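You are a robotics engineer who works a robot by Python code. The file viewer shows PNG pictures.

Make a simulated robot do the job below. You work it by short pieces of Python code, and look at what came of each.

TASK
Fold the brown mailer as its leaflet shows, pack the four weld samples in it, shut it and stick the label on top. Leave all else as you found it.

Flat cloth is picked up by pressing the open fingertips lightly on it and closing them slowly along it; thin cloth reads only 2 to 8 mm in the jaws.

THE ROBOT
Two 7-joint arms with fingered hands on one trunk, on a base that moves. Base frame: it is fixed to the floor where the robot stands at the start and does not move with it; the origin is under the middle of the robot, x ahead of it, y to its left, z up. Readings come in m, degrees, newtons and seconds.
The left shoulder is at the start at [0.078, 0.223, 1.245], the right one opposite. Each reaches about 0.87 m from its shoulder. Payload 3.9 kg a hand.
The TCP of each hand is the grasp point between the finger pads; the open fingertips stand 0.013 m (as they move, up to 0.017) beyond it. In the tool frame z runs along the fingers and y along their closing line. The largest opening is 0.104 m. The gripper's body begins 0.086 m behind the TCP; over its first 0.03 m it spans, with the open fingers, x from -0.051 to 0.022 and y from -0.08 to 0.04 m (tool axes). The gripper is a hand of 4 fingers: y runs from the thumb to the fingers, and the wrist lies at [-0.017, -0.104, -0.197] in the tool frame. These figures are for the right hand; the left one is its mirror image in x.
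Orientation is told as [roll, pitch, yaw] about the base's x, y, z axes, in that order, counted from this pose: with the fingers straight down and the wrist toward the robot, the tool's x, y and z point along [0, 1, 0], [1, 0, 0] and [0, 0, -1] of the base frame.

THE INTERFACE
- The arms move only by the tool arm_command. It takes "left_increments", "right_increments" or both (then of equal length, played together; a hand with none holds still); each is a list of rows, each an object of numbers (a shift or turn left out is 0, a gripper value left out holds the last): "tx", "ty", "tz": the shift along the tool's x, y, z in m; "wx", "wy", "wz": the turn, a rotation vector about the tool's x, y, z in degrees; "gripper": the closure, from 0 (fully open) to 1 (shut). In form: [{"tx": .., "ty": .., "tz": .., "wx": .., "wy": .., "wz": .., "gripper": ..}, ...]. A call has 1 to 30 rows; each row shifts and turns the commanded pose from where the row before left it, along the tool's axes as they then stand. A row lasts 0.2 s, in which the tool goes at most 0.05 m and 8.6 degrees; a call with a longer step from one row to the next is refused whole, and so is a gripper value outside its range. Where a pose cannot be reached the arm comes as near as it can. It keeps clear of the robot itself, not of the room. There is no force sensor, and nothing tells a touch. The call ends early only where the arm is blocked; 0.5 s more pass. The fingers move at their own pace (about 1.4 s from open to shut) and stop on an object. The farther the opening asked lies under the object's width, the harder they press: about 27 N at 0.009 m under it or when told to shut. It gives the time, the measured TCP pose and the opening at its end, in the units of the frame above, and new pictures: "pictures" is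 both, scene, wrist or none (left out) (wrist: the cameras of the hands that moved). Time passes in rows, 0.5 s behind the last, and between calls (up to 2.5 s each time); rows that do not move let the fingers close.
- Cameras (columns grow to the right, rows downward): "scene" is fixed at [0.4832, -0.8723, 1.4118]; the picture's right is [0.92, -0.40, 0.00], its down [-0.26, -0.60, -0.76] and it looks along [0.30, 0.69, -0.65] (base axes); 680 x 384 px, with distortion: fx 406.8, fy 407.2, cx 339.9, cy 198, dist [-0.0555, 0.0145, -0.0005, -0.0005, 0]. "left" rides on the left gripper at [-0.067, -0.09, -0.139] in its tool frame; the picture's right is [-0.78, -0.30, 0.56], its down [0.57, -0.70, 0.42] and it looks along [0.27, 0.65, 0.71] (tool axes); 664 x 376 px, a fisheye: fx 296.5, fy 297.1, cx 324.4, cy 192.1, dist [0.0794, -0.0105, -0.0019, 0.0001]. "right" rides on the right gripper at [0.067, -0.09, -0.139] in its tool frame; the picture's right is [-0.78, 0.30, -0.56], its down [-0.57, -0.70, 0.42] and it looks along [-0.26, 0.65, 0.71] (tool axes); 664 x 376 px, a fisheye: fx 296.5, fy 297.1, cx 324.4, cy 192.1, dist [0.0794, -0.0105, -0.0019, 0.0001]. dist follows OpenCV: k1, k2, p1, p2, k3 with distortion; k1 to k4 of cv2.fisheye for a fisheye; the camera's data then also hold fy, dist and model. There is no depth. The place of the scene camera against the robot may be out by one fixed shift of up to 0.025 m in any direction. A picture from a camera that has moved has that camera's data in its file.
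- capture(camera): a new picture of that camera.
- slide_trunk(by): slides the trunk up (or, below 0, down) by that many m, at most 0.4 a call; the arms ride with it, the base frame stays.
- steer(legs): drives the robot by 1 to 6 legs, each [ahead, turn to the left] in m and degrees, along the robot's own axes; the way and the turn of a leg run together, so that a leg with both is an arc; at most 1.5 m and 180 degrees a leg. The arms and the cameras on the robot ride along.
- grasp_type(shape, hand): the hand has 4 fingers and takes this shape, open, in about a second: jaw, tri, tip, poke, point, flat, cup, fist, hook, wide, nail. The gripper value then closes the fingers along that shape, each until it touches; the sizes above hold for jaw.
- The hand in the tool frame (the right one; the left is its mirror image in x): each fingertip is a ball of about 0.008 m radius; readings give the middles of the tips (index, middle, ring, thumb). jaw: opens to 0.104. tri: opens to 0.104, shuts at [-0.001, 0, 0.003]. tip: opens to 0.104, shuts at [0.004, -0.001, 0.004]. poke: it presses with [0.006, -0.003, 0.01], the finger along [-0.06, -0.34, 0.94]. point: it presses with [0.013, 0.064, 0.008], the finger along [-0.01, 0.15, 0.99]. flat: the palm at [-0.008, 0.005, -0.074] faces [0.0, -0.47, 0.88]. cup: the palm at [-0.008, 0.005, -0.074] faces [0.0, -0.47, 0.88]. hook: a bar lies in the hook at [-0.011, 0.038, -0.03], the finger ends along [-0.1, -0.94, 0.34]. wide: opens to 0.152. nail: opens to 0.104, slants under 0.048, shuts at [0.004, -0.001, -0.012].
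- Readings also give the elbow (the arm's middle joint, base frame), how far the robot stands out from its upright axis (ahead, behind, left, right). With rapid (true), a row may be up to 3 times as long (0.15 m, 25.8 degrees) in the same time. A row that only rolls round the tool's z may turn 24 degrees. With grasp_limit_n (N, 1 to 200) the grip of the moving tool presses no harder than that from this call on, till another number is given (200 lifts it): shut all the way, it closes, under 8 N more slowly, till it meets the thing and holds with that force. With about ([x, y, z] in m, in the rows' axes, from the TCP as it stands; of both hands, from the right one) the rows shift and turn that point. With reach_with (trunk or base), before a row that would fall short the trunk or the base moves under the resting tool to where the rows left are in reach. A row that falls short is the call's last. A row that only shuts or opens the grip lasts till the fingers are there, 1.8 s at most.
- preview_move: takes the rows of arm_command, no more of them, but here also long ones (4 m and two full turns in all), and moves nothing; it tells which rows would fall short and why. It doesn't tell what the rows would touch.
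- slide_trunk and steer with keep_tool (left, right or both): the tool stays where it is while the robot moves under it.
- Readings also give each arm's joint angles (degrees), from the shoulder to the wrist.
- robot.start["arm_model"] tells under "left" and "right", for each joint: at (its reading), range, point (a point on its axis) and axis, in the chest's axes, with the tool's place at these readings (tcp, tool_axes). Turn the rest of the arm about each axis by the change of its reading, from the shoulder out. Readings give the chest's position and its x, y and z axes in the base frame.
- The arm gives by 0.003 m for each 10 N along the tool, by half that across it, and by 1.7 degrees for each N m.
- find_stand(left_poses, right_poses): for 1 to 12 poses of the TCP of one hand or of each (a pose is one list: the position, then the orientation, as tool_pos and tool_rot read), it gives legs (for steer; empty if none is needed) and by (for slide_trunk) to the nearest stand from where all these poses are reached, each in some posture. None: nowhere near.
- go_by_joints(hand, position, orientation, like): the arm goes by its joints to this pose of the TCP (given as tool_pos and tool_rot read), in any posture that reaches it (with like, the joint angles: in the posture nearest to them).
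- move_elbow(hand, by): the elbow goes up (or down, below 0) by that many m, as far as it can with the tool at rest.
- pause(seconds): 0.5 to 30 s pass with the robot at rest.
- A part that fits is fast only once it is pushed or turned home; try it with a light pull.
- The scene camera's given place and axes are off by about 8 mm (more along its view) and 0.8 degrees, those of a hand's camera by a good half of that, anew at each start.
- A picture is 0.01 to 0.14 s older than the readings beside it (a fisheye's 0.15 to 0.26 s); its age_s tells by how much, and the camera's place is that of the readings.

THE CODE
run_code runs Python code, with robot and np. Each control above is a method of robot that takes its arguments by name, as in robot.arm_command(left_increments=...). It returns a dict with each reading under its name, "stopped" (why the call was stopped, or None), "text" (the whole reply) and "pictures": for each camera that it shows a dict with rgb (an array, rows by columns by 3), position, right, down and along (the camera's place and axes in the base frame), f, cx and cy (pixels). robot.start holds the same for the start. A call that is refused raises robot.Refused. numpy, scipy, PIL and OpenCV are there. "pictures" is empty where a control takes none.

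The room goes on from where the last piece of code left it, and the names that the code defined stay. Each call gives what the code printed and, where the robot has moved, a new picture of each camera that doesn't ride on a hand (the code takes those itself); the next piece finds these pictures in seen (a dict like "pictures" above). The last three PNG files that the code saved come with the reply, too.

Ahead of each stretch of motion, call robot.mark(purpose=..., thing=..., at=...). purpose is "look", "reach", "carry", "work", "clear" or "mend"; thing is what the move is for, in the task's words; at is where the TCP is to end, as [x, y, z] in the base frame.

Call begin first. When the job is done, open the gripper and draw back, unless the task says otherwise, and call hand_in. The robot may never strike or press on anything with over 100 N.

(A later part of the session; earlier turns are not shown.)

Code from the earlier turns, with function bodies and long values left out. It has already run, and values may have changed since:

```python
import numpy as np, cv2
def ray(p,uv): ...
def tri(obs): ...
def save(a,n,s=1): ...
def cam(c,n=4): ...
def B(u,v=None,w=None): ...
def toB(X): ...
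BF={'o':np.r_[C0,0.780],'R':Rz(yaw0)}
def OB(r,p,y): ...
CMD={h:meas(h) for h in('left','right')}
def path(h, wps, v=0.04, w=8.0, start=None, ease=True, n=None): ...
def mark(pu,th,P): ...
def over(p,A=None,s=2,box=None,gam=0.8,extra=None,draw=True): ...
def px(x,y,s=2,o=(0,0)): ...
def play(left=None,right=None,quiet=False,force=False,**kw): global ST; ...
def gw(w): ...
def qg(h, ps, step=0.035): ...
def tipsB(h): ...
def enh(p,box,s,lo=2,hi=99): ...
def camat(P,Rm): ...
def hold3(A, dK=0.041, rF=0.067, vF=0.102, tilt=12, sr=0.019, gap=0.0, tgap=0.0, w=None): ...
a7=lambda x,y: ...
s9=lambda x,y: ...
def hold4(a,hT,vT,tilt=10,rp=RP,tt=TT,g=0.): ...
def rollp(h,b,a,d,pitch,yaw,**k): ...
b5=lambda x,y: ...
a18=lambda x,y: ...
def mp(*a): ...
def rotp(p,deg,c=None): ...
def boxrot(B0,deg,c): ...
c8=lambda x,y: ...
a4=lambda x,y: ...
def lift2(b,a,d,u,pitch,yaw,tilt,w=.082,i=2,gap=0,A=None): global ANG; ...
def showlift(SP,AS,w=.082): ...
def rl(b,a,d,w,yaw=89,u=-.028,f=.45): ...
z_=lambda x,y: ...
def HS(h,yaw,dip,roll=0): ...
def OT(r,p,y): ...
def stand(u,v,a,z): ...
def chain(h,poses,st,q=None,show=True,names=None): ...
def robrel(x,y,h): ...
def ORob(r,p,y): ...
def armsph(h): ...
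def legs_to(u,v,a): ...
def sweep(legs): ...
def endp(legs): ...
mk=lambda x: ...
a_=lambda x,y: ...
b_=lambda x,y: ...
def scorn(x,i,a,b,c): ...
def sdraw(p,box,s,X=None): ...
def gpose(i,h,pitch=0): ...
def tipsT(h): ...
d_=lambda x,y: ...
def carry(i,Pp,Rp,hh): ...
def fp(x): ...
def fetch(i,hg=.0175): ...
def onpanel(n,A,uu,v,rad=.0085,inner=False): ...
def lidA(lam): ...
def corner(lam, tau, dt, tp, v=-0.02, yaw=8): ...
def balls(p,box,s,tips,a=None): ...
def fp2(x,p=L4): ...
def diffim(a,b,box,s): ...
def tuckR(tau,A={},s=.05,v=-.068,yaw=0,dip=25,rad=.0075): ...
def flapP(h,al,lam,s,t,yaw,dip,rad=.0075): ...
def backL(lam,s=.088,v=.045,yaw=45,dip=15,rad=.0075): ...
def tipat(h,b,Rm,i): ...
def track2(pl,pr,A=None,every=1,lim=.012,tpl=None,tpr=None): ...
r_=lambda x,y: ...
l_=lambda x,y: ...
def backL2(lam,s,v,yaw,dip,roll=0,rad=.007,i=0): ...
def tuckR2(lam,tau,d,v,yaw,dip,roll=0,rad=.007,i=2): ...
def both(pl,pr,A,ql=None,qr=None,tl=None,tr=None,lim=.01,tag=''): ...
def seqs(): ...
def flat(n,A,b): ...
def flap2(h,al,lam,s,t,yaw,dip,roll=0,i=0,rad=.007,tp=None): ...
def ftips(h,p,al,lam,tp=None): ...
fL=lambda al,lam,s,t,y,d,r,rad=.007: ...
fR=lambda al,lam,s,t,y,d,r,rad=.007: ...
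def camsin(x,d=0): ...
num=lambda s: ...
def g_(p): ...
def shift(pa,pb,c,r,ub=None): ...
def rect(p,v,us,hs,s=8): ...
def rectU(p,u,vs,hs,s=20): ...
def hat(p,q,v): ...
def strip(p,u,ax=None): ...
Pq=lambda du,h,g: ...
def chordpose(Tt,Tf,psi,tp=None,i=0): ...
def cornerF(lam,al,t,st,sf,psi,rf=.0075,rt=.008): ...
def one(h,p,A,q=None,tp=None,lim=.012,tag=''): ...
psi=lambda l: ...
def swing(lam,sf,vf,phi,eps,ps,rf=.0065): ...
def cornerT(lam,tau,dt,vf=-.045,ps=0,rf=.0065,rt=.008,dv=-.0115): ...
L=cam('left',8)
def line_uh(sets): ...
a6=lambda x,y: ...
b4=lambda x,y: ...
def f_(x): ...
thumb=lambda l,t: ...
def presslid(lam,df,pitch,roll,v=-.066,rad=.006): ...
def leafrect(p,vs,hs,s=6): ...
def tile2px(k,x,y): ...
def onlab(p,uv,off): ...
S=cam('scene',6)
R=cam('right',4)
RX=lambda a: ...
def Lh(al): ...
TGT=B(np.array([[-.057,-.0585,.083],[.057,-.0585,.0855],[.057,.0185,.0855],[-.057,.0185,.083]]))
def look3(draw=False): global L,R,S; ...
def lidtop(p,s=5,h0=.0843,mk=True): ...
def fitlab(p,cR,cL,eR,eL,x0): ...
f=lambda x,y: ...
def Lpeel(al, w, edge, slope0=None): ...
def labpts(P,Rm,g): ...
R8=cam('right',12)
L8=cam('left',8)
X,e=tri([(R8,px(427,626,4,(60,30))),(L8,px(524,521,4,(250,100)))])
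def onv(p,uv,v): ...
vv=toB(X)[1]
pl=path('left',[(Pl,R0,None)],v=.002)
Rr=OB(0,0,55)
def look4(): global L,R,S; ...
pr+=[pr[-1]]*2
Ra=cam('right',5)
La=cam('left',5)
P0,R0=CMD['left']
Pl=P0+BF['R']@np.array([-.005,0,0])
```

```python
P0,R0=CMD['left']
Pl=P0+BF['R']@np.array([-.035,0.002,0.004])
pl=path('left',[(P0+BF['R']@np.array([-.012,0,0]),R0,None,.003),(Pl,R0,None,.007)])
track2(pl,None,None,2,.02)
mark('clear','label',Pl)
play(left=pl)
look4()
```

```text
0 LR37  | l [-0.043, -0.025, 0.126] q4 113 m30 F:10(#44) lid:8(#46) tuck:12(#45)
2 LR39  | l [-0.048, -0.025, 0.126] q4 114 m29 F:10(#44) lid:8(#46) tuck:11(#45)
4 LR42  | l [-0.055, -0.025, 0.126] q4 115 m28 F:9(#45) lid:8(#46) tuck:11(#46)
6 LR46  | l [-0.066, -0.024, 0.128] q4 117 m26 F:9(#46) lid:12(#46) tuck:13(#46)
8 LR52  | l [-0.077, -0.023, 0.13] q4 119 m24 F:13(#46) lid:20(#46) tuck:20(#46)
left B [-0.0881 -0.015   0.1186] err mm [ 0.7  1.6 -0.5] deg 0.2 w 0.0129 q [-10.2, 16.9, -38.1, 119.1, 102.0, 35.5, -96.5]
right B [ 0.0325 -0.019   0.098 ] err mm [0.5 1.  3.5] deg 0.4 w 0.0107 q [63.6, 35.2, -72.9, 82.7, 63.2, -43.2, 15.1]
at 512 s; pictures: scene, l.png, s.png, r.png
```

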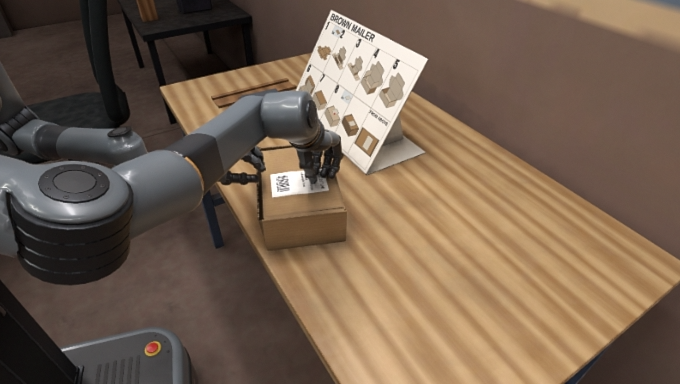

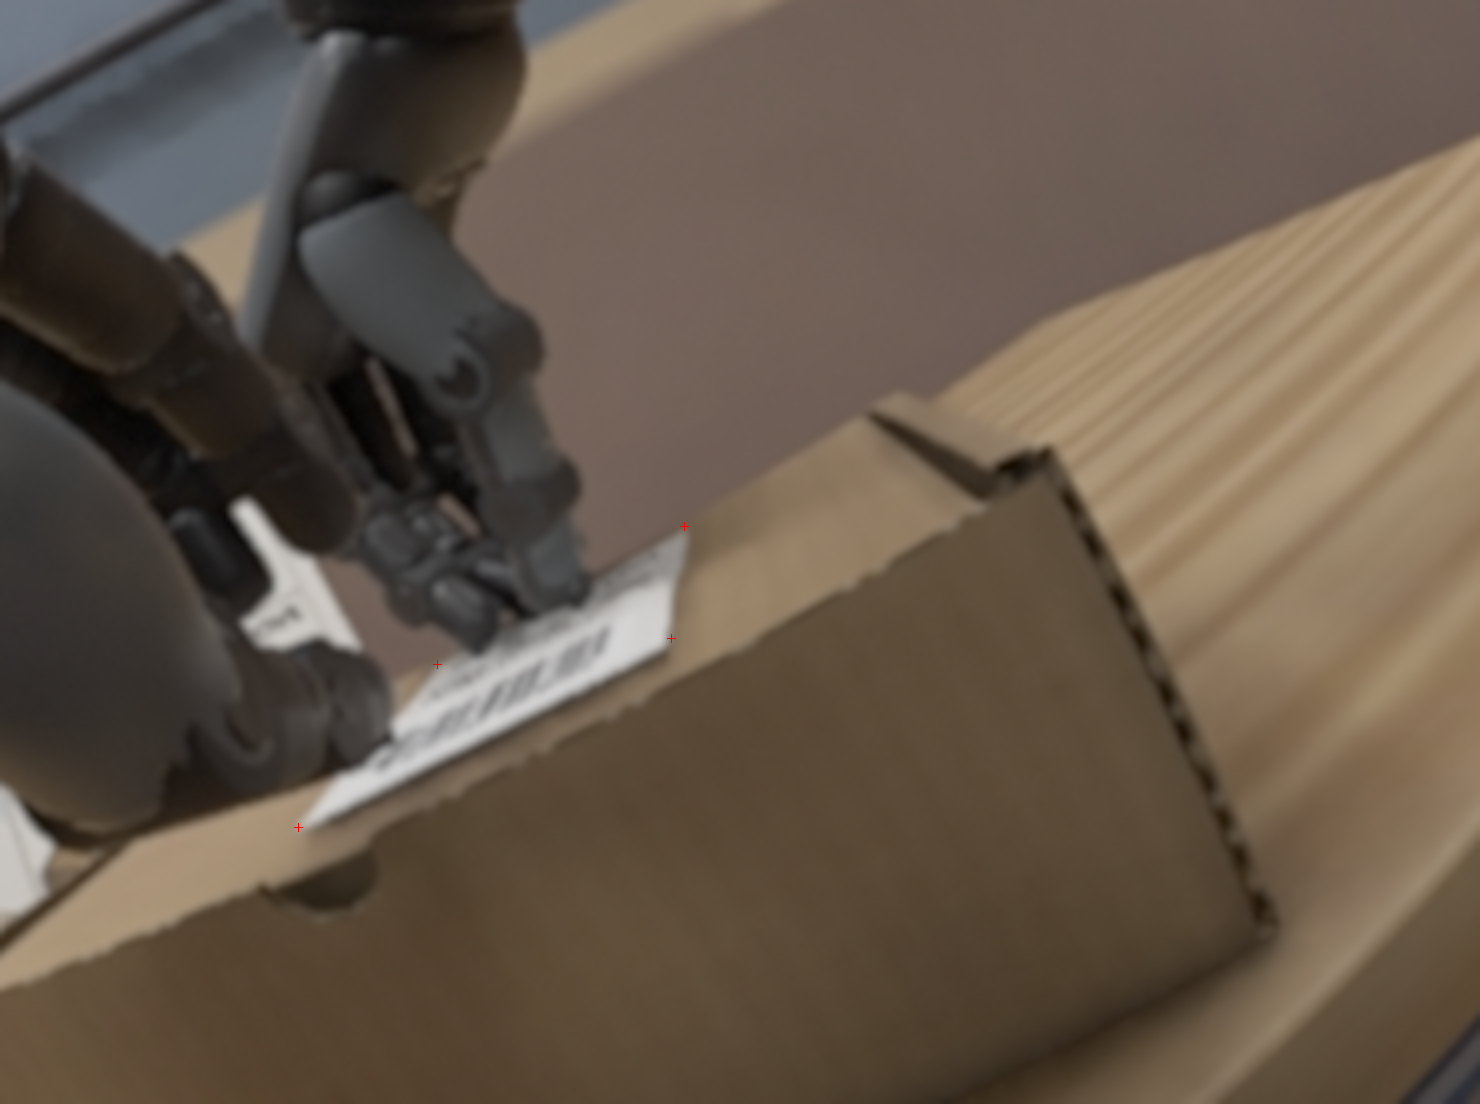

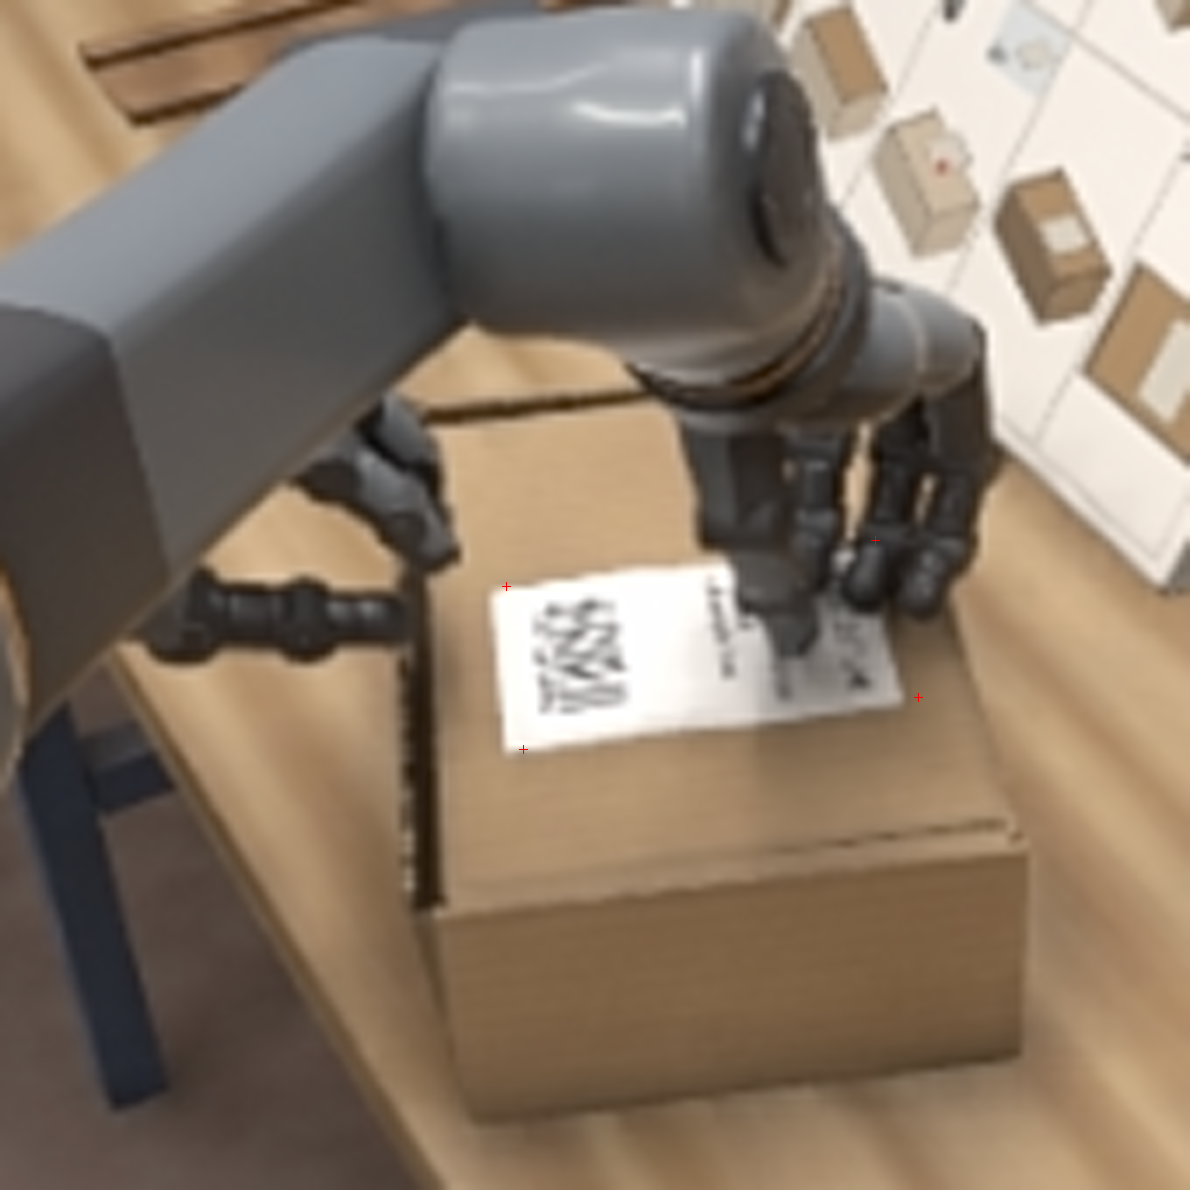

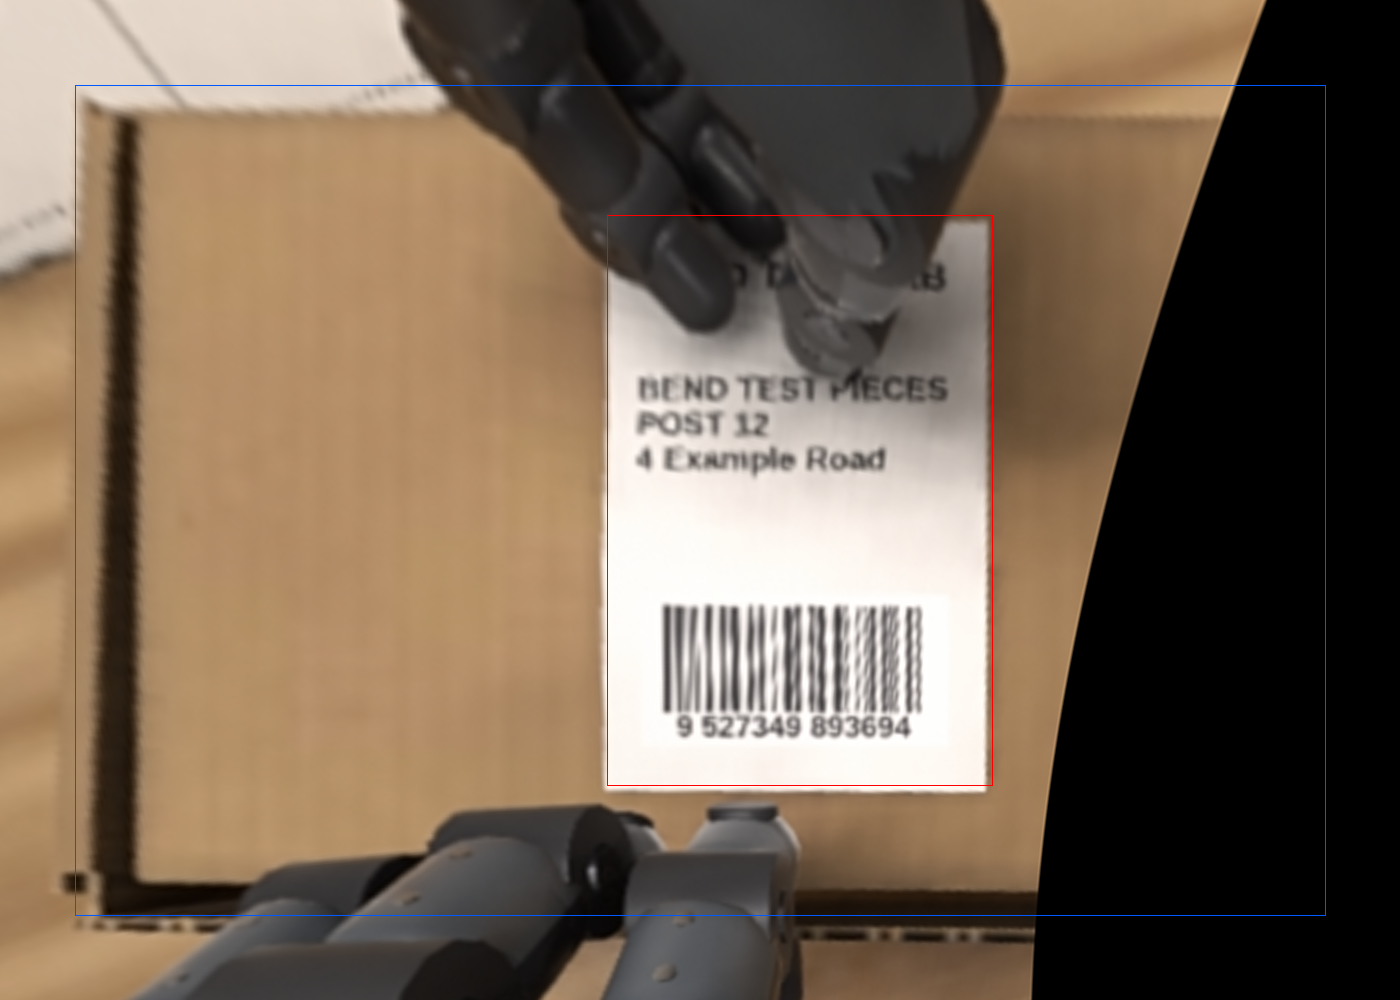

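```python
P0,R0=CMD['left'];b0=toB(P0)
pl=qg('left',path('left',[(B(-.125,.0,.128),R0,gw(.02),.02),(B(-.165,.09,.145),OB(-6,-56,-4),gw(.07),.035),(B(-.185,.20,.155),OB(-10,-54,-8),gw(.11),.035)]))
pr=path('right',[(B(.032,-.02,.108),Rr,None,.004)])
track2(pl,pr,None,2,.02)
mark('clear','label',pl[-1][0])
play(left=pl,right=pr)
look4()
save(over(L,None,6,(400,130,630,340),gam=.7,draw=False,extra=TGT),'l.png')
```

```text
0 LR57  | l [-0.086, -0.023, 0.132] q4 120 m23 F:19(#46) | r [0.033, -0.006, 0.092] q4 82 m57 K:11(#33) lid:-2(#20)
2 LR76  | l [-0.113, -0.003, 0.144] q4 127 m16  | r [0.033, -0.006, 0.099] q4 82 m57 K:16(#33) lid:5(#20)
4 LR117  | l [-0.131, 0.05, 0.169] q4 136 m7  | r [0.033, -0.006, 0.104] q4 83 m57 K:20(#33) lid:10(#20)
6 LR162  | l [-0.146, 0.107, 0.188] q4 139 m4 
8 LR213  | l [-0.149, 0.167, 0.202] q4 136 m7 
9 LR227  | l [-0.149, 0.182, 0.205] q4 134 m9 
left B [-0.1846  0.2014  0.1552] err mm [0.4 1.4 0.2] deg 0.2 w 0.1035 q [-37.1, 27.1, 9.0, 133.9, 105.4, -19.8, -67.4]
right B [ 0.0329 -0.0202  0.1067] err mm [ 0.9 -0.2 -1.3] deg 0.2 w 0.0079 q [64.1, 35.9, -72.3, 83.7, 63.9, -44.3, 15.2]
at 515 s; pictures: scene, s.png, r.png, l.png
```

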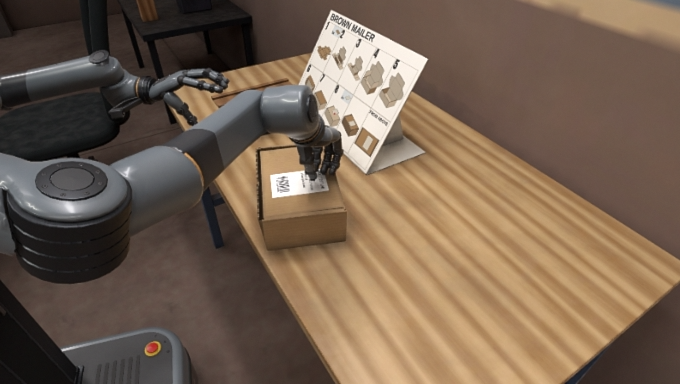

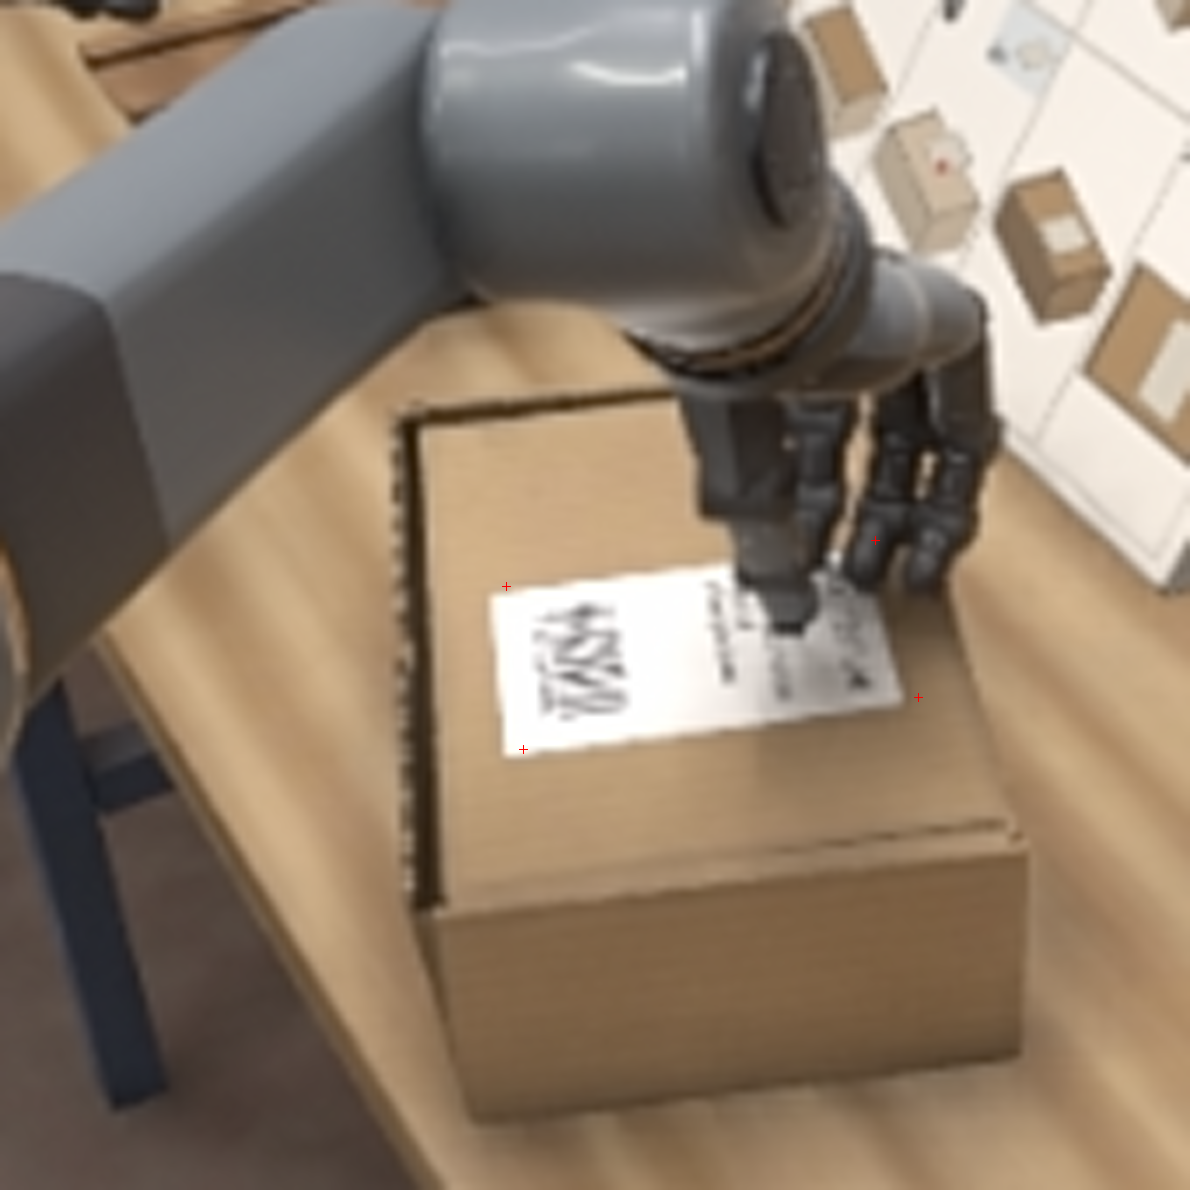

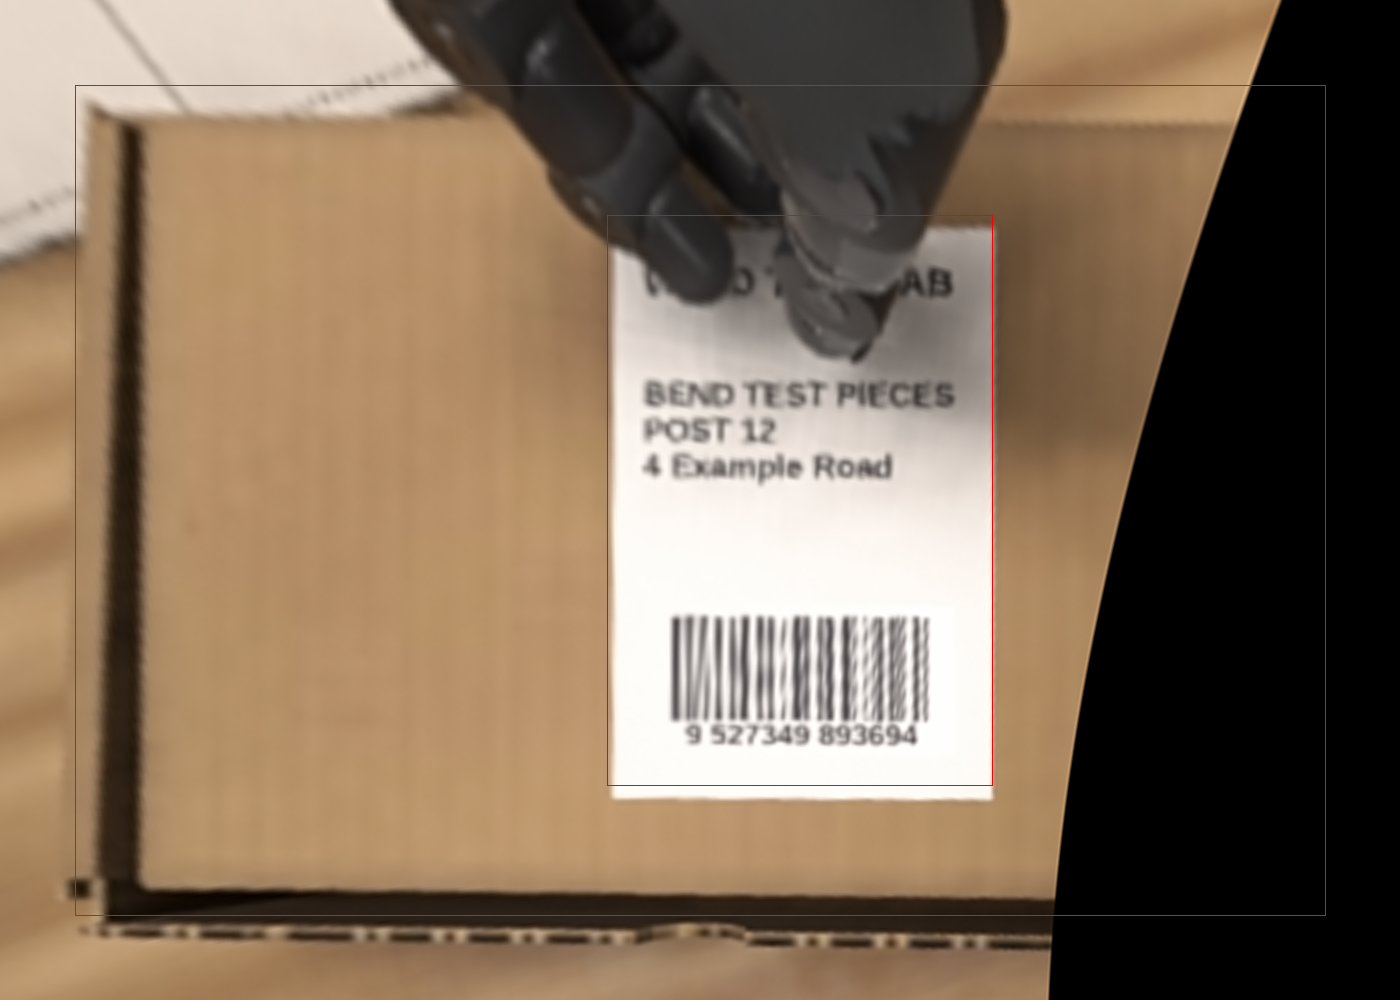

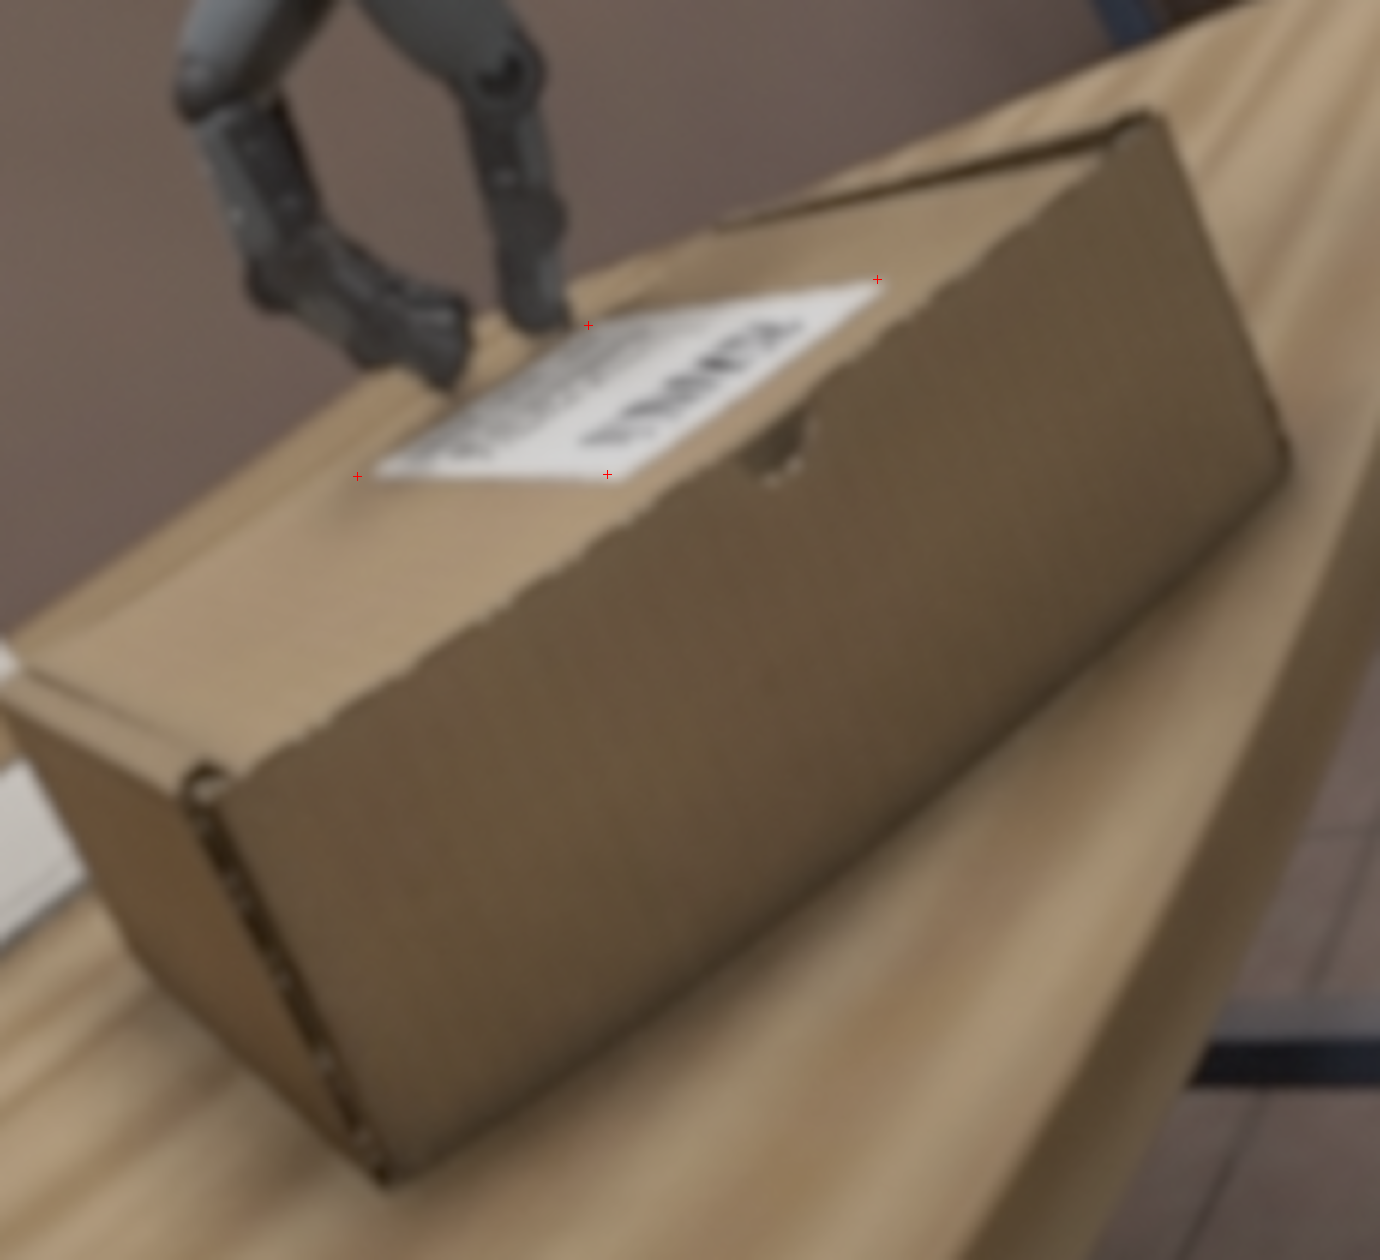

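```python
pr=path('right',[(B(.005,-.02,.108),Rr,None,.012),(B(-.006,-.02,.101),Rr,None,.007),(B(-.006,-.02,.0935),Rr,None,.003)])
pr+=[pr[-1]]*2
mark('work','press the label on the lid',pr[-1][0])
play(right=pr)
print(tipsB('right'))
look4()
save(over(L,None,6,(400,130,630,340),gam=.7,draw=False,extra=TGT),'l.png')
```

```text
left B [-0.1851  0.2015  0.1553] err mm [-0.1  1.5  0.3] deg 0.2 w 0.1099 q [-37.1, 27.1, 9.0, 133.9, 105.4, -19.7, -67.5]
right B [-0.0063 -0.0176  0.0965] err mm [-0.3  2.4  3. ] deg 0.4 w 0.0088 q [60.1, 38.7, -72.9, 92.6, 55.8, -44.9, 22.8]
[[-0.0061 -0.0025  0.0922]
 [ 0.0084 -0.0152  0.0929]
 [ 0.026  -0.0248  0.0967]
 [-0.0139 -0.0276  0.0933]]
at 517 s; pictures: scene, s.png, r.png, l.png
```

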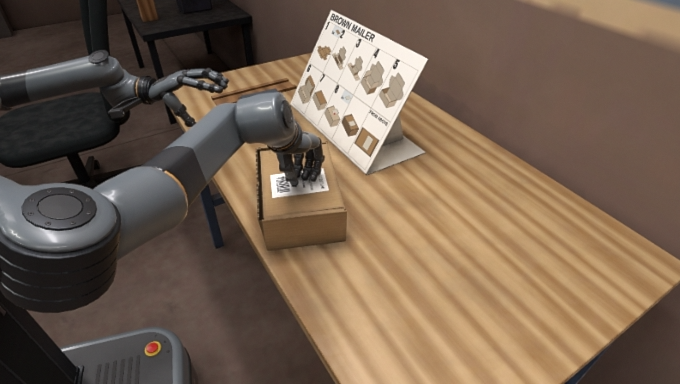

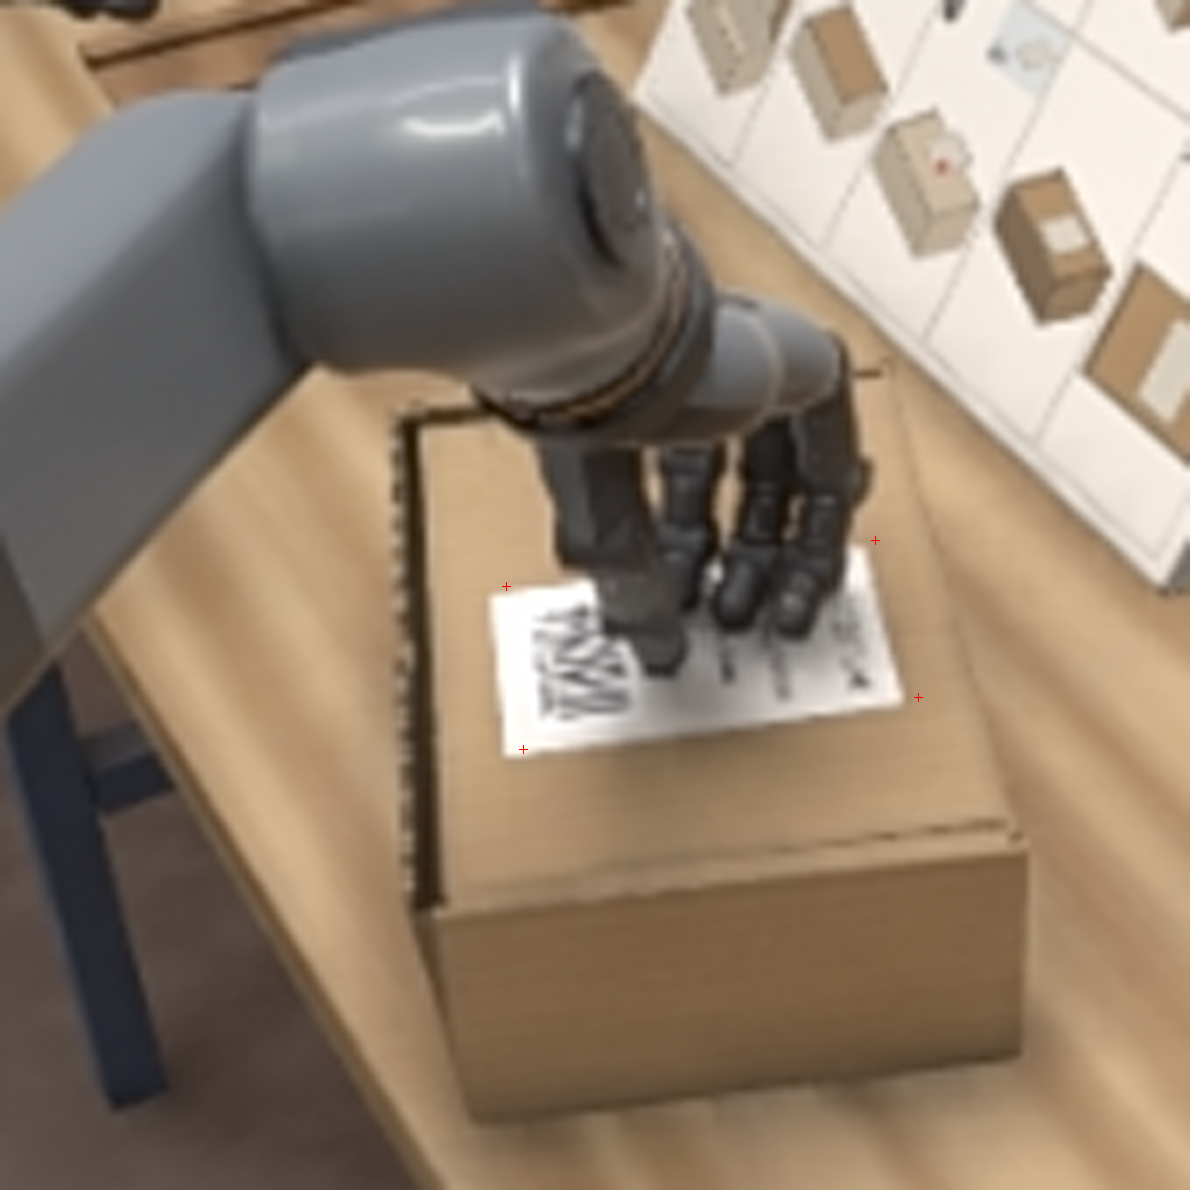

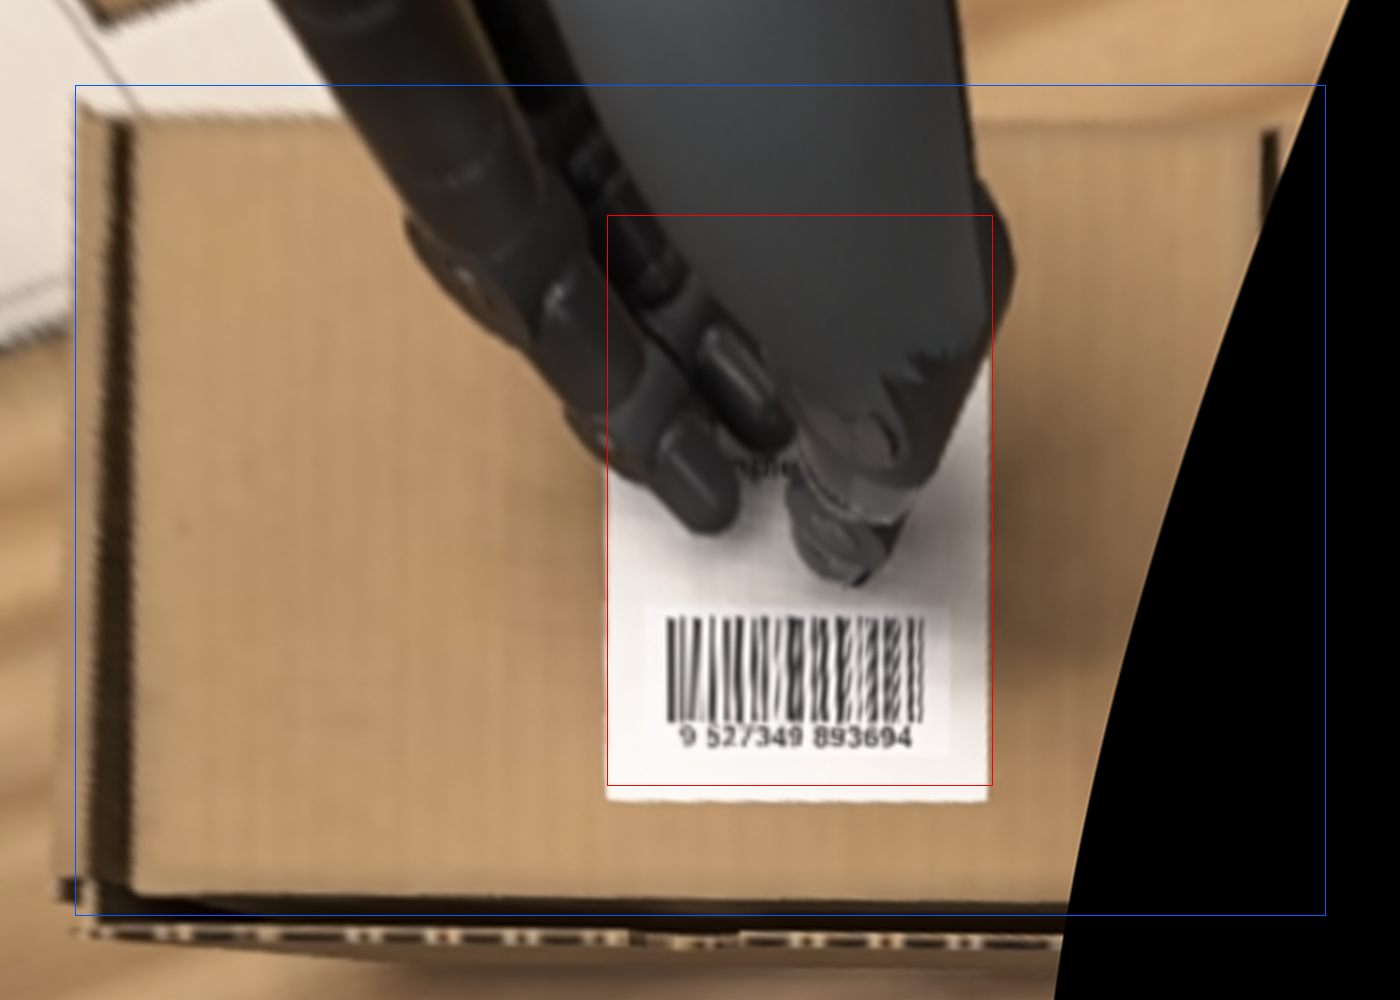

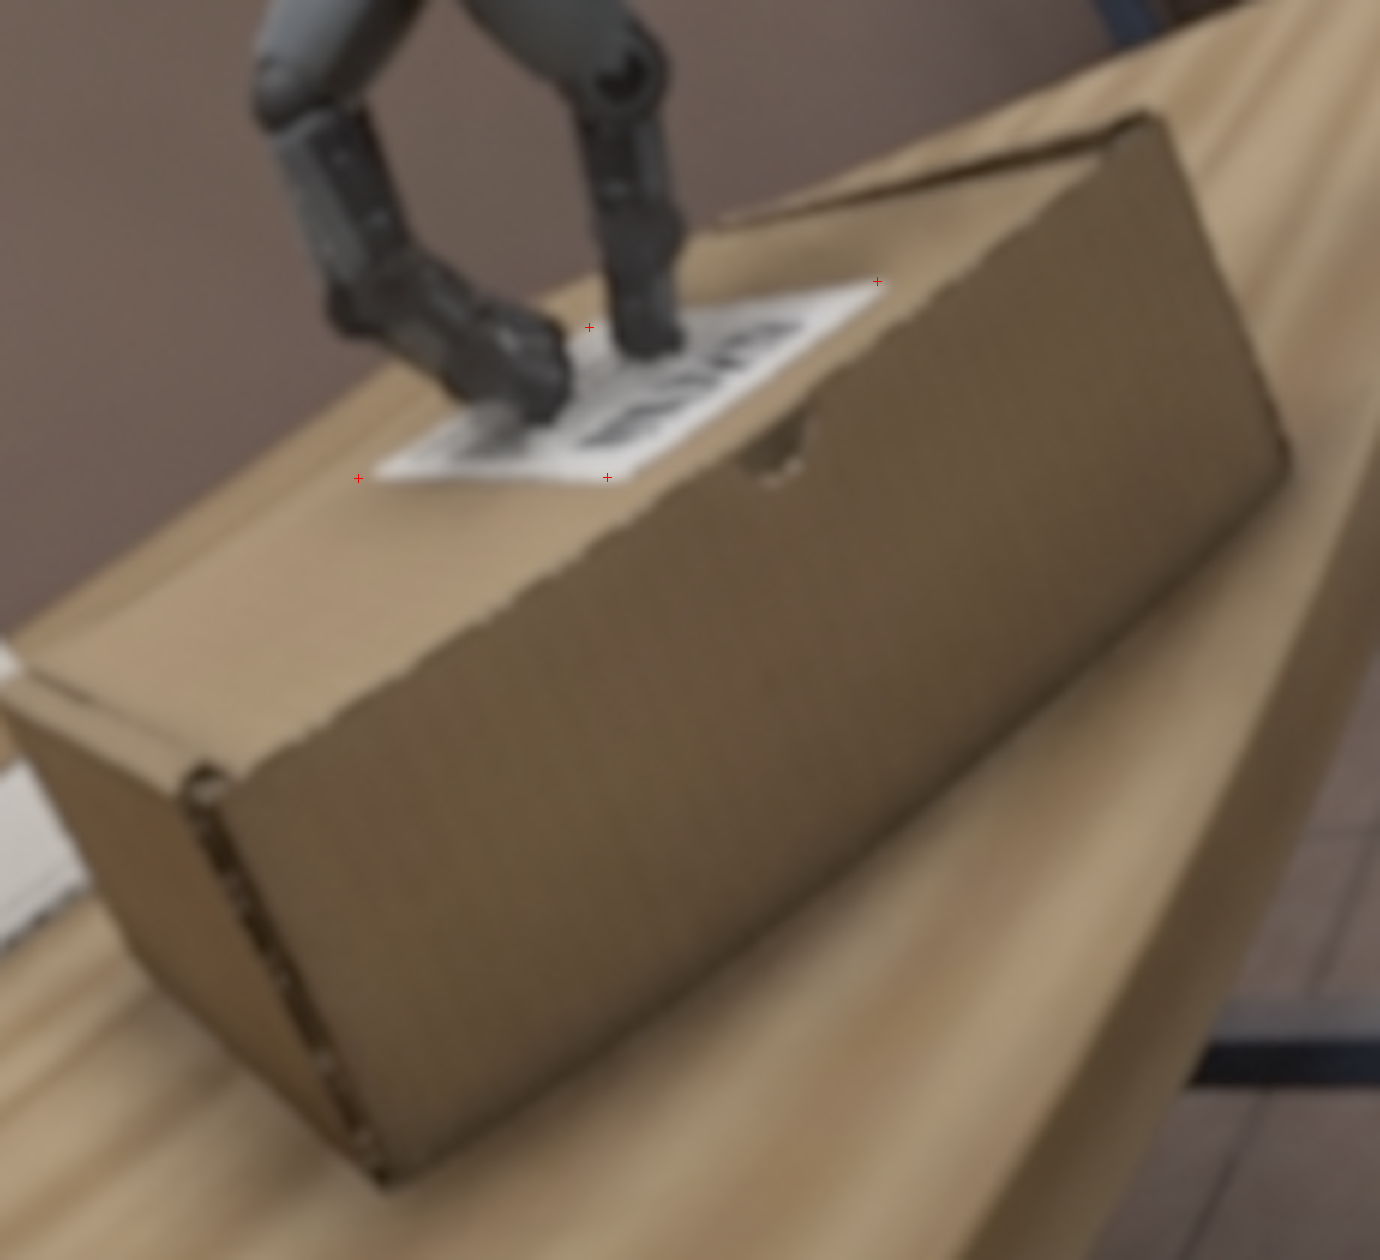

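```python
pr=path('right',[(B(-.007,-.02,.102),Rr,None,.004),(B(-.025,-.02,.107),Rr,None,.012),(B(-.044,-.02,.1),Rr,None,.009),(B(-.044,-.02,.092),Rr,None,.003)])
pr+=[pr[-1]]*2
mark('work','press the label on the lid',pr[-1][0])
play(right=pr)
print(tipsB('right'))
look4()
save(over(L,None,6,(400,130,630,340),gam=.7,draw=False,extra=TGT),'l.png')
```

```text
left B [-0.1846  0.2017  0.155 ] err mm [ 0.4  1.7 -0. ] deg 0.2 w 0.1099 q [-37.1, 27.3, 9.0, 133.9, 105.3, -19.6, -67.2]
right B [-0.043  -0.019   0.0944] err mm [1.  1.  2.4] deg 0.5 w 0.009 q [57.6, 41.9, -73.8, 101.2, 49.2, -46.3, 29.8]
[[-0.0428 -0.004   0.0902]
 [-0.0272 -0.0158  0.0904]
 [-0.0107 -0.0262  0.0946]
 [-0.0506 -0.0291  0.0912]]
at 520 s; pictures: scene, s.png, r.png, l.png
```

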